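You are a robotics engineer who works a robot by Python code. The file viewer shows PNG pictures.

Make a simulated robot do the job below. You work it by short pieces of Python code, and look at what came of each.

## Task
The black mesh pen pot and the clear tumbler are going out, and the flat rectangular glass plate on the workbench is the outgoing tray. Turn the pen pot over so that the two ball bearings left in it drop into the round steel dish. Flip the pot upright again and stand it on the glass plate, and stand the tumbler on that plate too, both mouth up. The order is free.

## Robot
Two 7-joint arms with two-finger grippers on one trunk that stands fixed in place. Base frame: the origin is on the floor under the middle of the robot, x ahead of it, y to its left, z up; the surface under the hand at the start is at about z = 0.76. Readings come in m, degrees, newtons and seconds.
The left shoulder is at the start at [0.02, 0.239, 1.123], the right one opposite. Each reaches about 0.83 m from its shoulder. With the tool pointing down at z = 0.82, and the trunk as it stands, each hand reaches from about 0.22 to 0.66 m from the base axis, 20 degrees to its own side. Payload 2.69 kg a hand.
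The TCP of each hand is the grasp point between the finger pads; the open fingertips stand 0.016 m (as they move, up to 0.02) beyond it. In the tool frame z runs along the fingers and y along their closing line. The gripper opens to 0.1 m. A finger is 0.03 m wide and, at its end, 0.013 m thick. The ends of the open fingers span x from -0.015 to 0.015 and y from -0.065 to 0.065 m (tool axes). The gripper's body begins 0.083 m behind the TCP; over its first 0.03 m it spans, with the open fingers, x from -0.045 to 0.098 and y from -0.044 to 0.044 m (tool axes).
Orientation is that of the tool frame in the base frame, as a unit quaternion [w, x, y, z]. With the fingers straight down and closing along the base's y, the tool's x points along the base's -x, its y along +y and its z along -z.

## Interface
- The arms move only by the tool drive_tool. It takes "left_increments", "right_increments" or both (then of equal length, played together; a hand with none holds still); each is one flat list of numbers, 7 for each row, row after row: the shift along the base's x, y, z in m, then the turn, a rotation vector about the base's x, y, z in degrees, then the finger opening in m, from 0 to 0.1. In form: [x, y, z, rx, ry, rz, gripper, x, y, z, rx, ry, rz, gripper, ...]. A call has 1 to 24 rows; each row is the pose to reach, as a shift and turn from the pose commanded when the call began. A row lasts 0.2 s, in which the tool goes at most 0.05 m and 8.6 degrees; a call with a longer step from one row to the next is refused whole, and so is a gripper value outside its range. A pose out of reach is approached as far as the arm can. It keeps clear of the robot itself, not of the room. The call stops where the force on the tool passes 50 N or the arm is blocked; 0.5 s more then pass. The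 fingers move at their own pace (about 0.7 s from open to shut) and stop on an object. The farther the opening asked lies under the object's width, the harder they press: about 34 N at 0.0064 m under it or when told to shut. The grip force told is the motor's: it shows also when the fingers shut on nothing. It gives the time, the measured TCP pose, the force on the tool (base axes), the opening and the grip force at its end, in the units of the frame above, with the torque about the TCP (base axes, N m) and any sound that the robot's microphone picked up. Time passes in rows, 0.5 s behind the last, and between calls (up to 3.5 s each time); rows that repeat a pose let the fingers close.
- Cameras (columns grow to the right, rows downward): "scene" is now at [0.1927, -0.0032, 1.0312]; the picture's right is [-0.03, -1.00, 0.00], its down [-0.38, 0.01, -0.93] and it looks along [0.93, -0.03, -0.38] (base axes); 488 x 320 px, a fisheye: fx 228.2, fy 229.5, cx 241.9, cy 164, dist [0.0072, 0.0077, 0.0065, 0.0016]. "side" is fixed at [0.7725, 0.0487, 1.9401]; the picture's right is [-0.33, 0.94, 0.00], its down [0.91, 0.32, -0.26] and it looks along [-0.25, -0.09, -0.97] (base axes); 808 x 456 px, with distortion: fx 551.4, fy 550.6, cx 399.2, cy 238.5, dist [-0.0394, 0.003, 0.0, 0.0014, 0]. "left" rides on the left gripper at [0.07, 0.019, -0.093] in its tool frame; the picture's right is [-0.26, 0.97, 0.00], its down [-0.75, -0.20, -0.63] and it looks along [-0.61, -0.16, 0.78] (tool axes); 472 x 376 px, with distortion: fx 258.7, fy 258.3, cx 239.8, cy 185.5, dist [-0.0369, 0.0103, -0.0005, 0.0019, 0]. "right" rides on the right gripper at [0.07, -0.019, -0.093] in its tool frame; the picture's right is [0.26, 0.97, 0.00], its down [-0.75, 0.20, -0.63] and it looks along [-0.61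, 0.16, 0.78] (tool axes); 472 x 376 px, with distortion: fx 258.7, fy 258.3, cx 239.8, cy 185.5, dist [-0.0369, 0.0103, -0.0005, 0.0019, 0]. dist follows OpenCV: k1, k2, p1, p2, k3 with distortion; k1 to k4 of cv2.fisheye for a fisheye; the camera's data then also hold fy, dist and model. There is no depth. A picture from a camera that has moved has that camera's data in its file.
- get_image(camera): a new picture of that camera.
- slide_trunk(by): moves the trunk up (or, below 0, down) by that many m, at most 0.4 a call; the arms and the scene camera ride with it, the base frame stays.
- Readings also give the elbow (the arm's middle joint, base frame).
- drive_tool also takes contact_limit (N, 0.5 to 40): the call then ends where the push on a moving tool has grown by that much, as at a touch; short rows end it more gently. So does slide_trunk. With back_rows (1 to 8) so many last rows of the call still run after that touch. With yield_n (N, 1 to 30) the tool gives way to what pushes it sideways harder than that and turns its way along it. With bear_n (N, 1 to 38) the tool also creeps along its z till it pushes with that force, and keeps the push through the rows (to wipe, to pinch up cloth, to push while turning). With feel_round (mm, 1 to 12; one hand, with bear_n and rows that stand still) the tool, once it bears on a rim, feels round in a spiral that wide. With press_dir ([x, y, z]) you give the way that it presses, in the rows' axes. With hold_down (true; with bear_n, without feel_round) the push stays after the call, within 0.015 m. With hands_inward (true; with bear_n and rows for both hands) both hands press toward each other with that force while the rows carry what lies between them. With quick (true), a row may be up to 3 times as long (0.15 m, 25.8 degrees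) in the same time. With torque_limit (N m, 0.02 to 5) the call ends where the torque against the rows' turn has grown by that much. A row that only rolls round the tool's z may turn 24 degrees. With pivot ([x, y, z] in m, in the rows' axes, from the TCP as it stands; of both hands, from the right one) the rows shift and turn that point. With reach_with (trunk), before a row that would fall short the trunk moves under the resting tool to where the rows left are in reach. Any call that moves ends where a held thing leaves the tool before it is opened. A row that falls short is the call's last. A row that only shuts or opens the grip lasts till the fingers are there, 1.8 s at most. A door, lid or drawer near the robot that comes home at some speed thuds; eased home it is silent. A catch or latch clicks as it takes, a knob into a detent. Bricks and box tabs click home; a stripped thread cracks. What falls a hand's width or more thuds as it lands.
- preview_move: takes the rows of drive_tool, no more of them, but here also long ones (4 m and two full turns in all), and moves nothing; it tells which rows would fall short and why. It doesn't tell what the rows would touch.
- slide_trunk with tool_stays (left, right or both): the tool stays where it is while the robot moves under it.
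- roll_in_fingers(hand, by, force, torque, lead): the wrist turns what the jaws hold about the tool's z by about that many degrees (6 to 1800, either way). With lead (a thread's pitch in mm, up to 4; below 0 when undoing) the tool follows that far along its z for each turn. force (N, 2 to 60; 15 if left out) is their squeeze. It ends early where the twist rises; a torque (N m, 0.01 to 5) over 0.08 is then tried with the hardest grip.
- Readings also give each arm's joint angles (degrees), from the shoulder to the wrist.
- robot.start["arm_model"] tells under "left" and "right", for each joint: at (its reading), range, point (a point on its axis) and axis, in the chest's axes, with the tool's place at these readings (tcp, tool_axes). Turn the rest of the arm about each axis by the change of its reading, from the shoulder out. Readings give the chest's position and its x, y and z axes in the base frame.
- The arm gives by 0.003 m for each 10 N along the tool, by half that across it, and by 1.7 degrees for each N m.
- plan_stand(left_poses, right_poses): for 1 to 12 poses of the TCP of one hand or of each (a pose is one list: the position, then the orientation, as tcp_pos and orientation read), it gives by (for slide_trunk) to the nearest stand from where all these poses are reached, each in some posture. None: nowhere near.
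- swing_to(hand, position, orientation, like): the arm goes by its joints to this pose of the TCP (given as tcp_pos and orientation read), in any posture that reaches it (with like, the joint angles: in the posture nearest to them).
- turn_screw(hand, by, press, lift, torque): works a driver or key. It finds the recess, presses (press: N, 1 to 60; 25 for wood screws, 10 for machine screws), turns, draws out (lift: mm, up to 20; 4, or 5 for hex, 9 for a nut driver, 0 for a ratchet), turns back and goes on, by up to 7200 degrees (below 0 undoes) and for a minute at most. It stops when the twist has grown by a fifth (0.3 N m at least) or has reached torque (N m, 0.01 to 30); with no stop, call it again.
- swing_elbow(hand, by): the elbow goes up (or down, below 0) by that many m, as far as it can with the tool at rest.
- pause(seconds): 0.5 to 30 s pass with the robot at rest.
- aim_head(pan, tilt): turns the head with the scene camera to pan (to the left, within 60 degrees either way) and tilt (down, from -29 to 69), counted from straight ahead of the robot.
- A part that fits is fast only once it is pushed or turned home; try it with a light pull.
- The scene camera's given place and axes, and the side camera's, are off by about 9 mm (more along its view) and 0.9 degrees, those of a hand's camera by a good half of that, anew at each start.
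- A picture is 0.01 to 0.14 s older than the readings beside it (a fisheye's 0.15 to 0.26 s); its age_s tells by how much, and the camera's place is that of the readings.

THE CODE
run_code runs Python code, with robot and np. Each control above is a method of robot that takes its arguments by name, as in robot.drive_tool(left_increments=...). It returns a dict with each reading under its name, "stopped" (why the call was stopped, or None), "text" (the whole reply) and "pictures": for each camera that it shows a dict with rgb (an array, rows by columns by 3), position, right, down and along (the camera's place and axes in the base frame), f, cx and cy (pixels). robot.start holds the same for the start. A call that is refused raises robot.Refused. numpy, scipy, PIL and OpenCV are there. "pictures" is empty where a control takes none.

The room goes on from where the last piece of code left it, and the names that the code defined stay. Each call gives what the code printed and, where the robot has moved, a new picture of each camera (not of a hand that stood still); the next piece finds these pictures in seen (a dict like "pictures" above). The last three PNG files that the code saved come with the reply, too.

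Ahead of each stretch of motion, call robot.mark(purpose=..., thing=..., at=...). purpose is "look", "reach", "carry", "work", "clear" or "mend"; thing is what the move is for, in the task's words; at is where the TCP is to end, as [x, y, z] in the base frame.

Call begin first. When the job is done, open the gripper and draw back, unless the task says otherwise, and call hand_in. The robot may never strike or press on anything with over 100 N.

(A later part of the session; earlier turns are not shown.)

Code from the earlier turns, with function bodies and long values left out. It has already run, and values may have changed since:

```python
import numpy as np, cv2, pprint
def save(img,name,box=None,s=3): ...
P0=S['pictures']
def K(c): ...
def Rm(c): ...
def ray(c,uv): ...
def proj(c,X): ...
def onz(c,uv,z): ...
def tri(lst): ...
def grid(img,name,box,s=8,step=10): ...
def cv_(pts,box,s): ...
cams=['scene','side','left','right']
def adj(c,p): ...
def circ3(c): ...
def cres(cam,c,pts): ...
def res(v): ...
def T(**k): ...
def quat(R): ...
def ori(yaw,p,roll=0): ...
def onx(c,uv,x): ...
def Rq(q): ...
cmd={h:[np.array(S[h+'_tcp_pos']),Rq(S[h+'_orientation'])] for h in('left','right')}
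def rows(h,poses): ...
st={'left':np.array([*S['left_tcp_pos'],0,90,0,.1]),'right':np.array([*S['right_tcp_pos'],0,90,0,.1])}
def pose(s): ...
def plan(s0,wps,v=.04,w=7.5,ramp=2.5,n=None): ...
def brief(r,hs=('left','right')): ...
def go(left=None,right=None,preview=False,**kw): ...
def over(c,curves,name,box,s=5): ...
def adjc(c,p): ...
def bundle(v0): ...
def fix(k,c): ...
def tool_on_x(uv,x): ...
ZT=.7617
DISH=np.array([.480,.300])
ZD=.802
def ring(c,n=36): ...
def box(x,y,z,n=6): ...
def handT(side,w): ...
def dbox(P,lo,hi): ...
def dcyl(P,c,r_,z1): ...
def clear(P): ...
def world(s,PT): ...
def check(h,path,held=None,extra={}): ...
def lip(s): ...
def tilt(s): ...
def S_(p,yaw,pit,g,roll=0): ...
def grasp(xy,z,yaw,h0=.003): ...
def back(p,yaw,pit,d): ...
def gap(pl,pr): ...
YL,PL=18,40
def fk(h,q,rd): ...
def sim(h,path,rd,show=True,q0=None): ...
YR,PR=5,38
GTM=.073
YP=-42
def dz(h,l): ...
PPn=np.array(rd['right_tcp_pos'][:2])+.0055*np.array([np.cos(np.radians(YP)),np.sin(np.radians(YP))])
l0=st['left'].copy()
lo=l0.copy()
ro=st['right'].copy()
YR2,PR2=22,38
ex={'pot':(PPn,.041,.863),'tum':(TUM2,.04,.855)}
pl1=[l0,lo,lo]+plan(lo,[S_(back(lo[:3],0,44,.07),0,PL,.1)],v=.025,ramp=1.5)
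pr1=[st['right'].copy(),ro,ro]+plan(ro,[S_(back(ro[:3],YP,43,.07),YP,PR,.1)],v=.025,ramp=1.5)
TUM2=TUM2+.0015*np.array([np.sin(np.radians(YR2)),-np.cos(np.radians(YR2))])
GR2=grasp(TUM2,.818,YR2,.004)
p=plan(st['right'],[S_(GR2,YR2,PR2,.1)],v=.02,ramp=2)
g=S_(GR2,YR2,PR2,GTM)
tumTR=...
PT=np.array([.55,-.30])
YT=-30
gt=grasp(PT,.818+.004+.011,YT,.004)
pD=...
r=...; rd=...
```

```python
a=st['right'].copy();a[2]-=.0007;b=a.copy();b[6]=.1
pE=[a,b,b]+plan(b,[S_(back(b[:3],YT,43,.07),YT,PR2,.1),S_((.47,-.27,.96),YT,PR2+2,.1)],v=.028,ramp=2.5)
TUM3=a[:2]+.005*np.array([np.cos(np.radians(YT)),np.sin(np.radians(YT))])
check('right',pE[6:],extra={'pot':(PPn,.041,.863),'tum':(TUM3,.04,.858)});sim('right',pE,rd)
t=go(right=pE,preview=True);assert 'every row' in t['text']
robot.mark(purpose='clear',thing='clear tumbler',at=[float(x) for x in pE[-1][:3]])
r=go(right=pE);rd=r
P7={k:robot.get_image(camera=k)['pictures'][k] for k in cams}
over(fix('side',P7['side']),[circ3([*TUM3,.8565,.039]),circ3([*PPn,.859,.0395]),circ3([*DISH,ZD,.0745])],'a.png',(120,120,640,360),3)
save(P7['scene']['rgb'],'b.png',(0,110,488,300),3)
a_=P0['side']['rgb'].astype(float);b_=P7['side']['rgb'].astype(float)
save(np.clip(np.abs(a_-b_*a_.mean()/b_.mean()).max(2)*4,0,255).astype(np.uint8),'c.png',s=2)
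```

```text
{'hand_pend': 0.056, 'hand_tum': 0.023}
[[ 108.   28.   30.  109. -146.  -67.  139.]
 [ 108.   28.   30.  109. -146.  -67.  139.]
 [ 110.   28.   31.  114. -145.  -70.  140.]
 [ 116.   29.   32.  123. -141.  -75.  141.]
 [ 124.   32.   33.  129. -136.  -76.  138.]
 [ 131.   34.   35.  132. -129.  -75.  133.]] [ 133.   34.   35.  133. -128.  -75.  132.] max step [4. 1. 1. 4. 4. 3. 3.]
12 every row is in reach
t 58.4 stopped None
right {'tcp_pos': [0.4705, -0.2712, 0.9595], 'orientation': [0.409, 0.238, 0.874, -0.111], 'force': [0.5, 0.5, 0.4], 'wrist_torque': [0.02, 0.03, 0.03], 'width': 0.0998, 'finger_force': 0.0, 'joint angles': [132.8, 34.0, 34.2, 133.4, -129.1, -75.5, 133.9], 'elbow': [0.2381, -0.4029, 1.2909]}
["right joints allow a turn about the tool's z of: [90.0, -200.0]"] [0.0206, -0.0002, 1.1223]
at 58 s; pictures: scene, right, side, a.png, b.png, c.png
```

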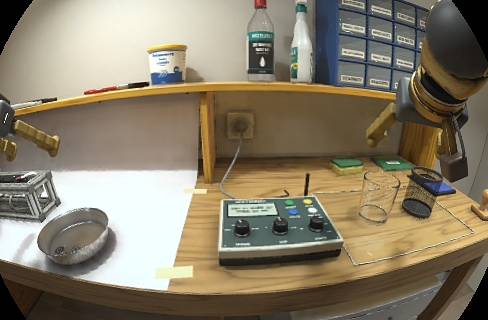

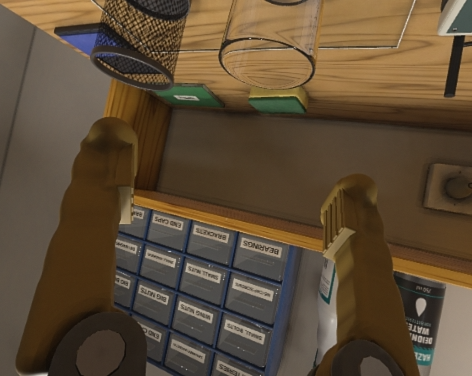

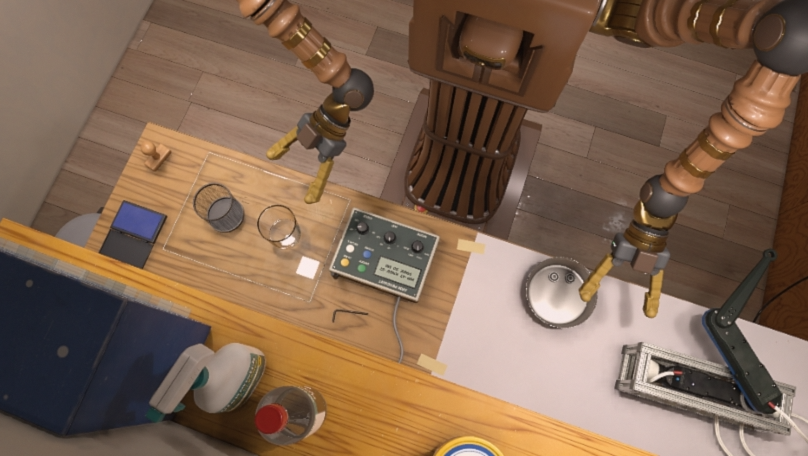

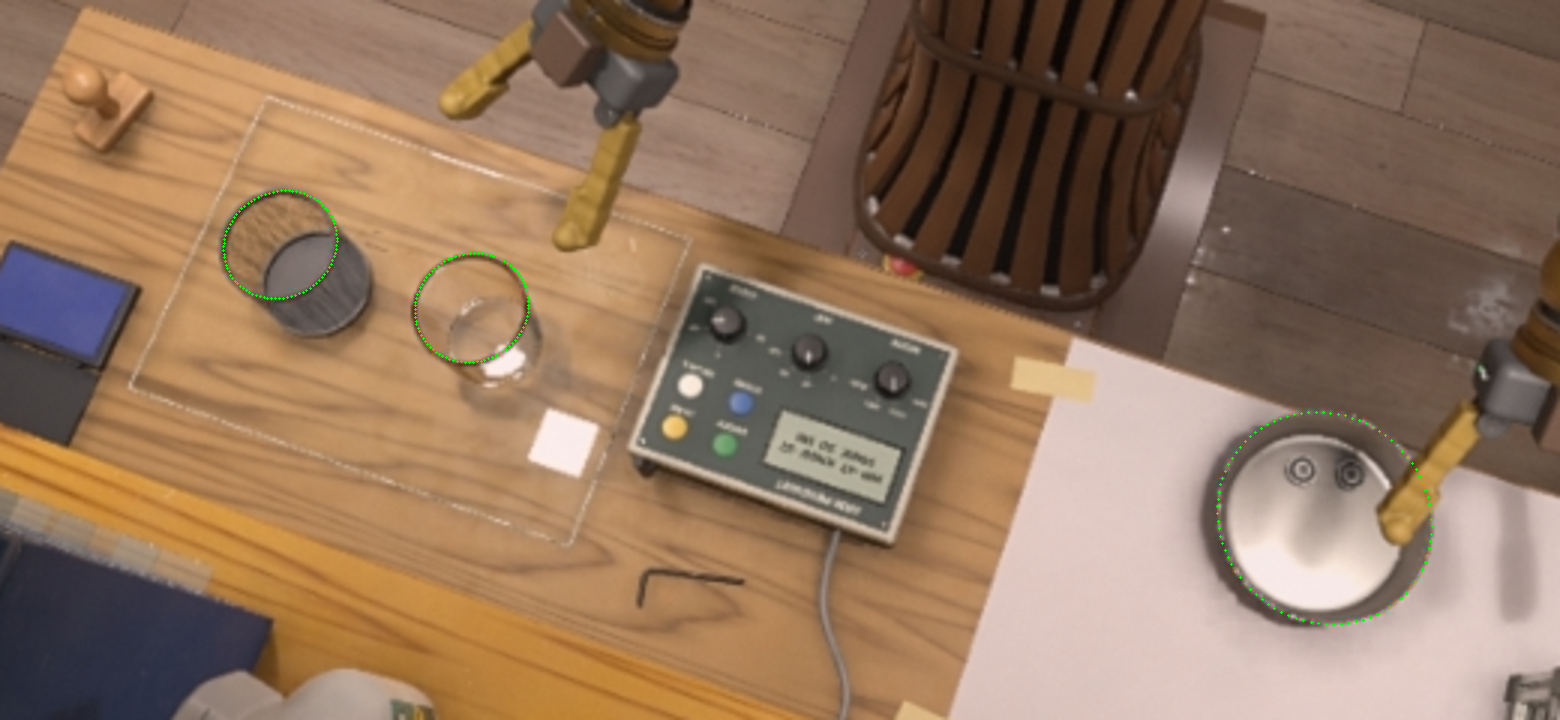

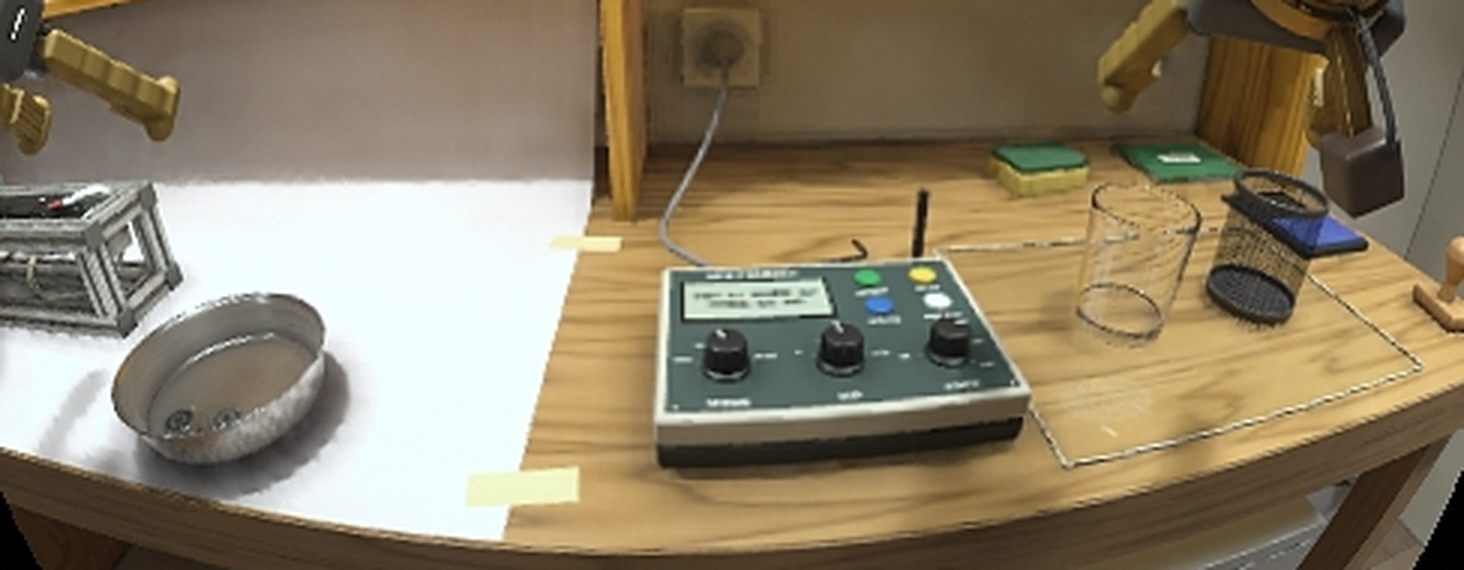

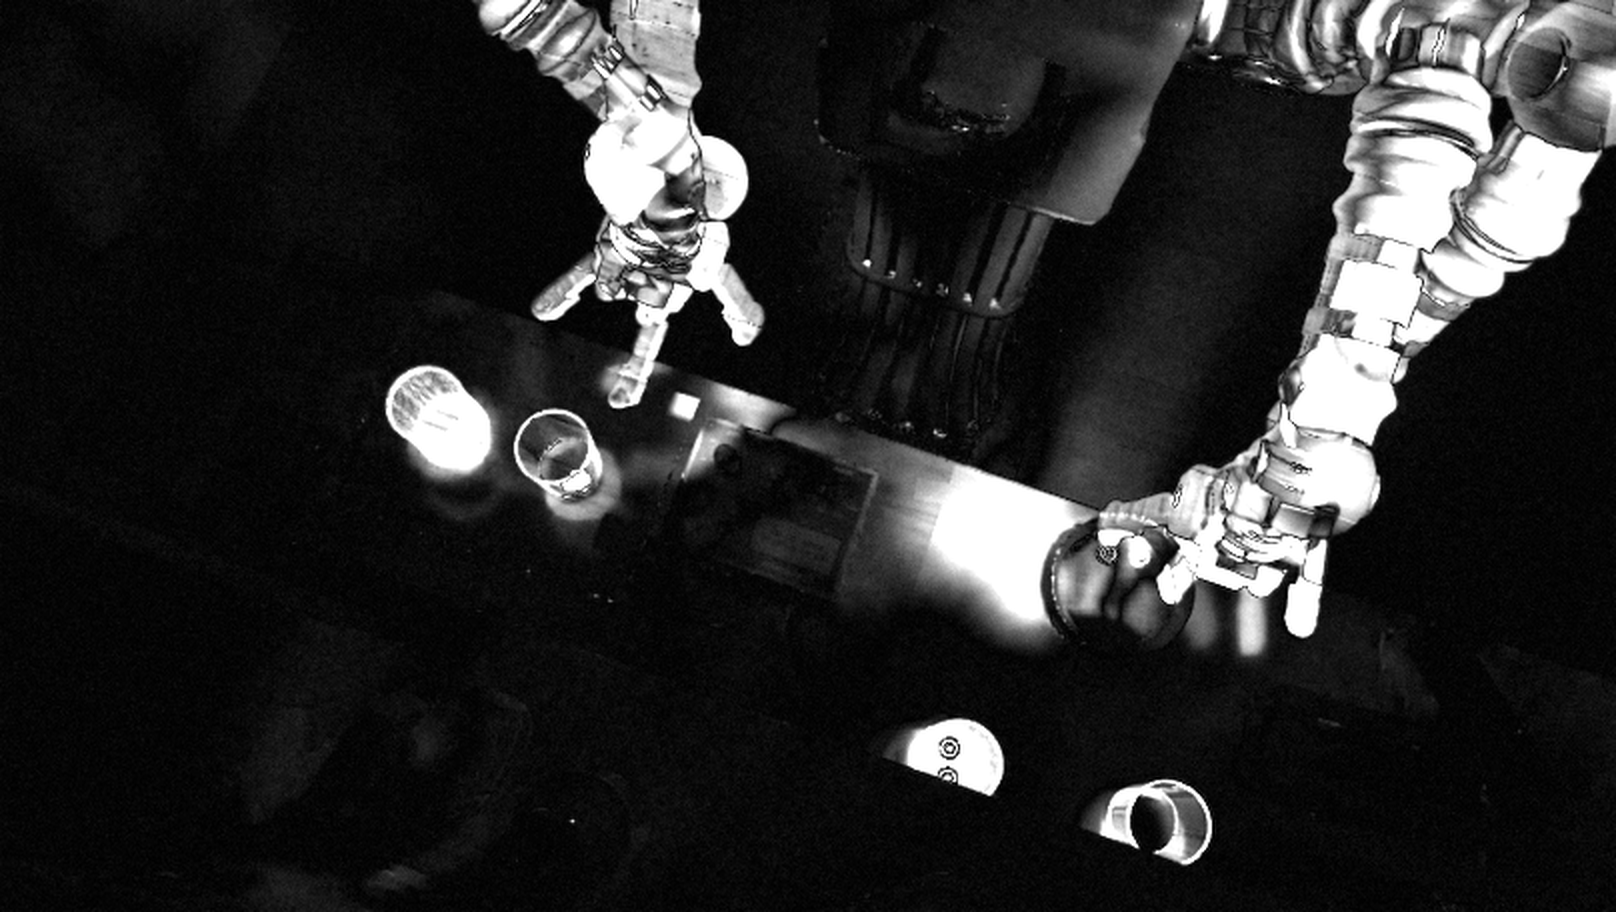

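Request:
hand_in()

```text
Handed in.
```

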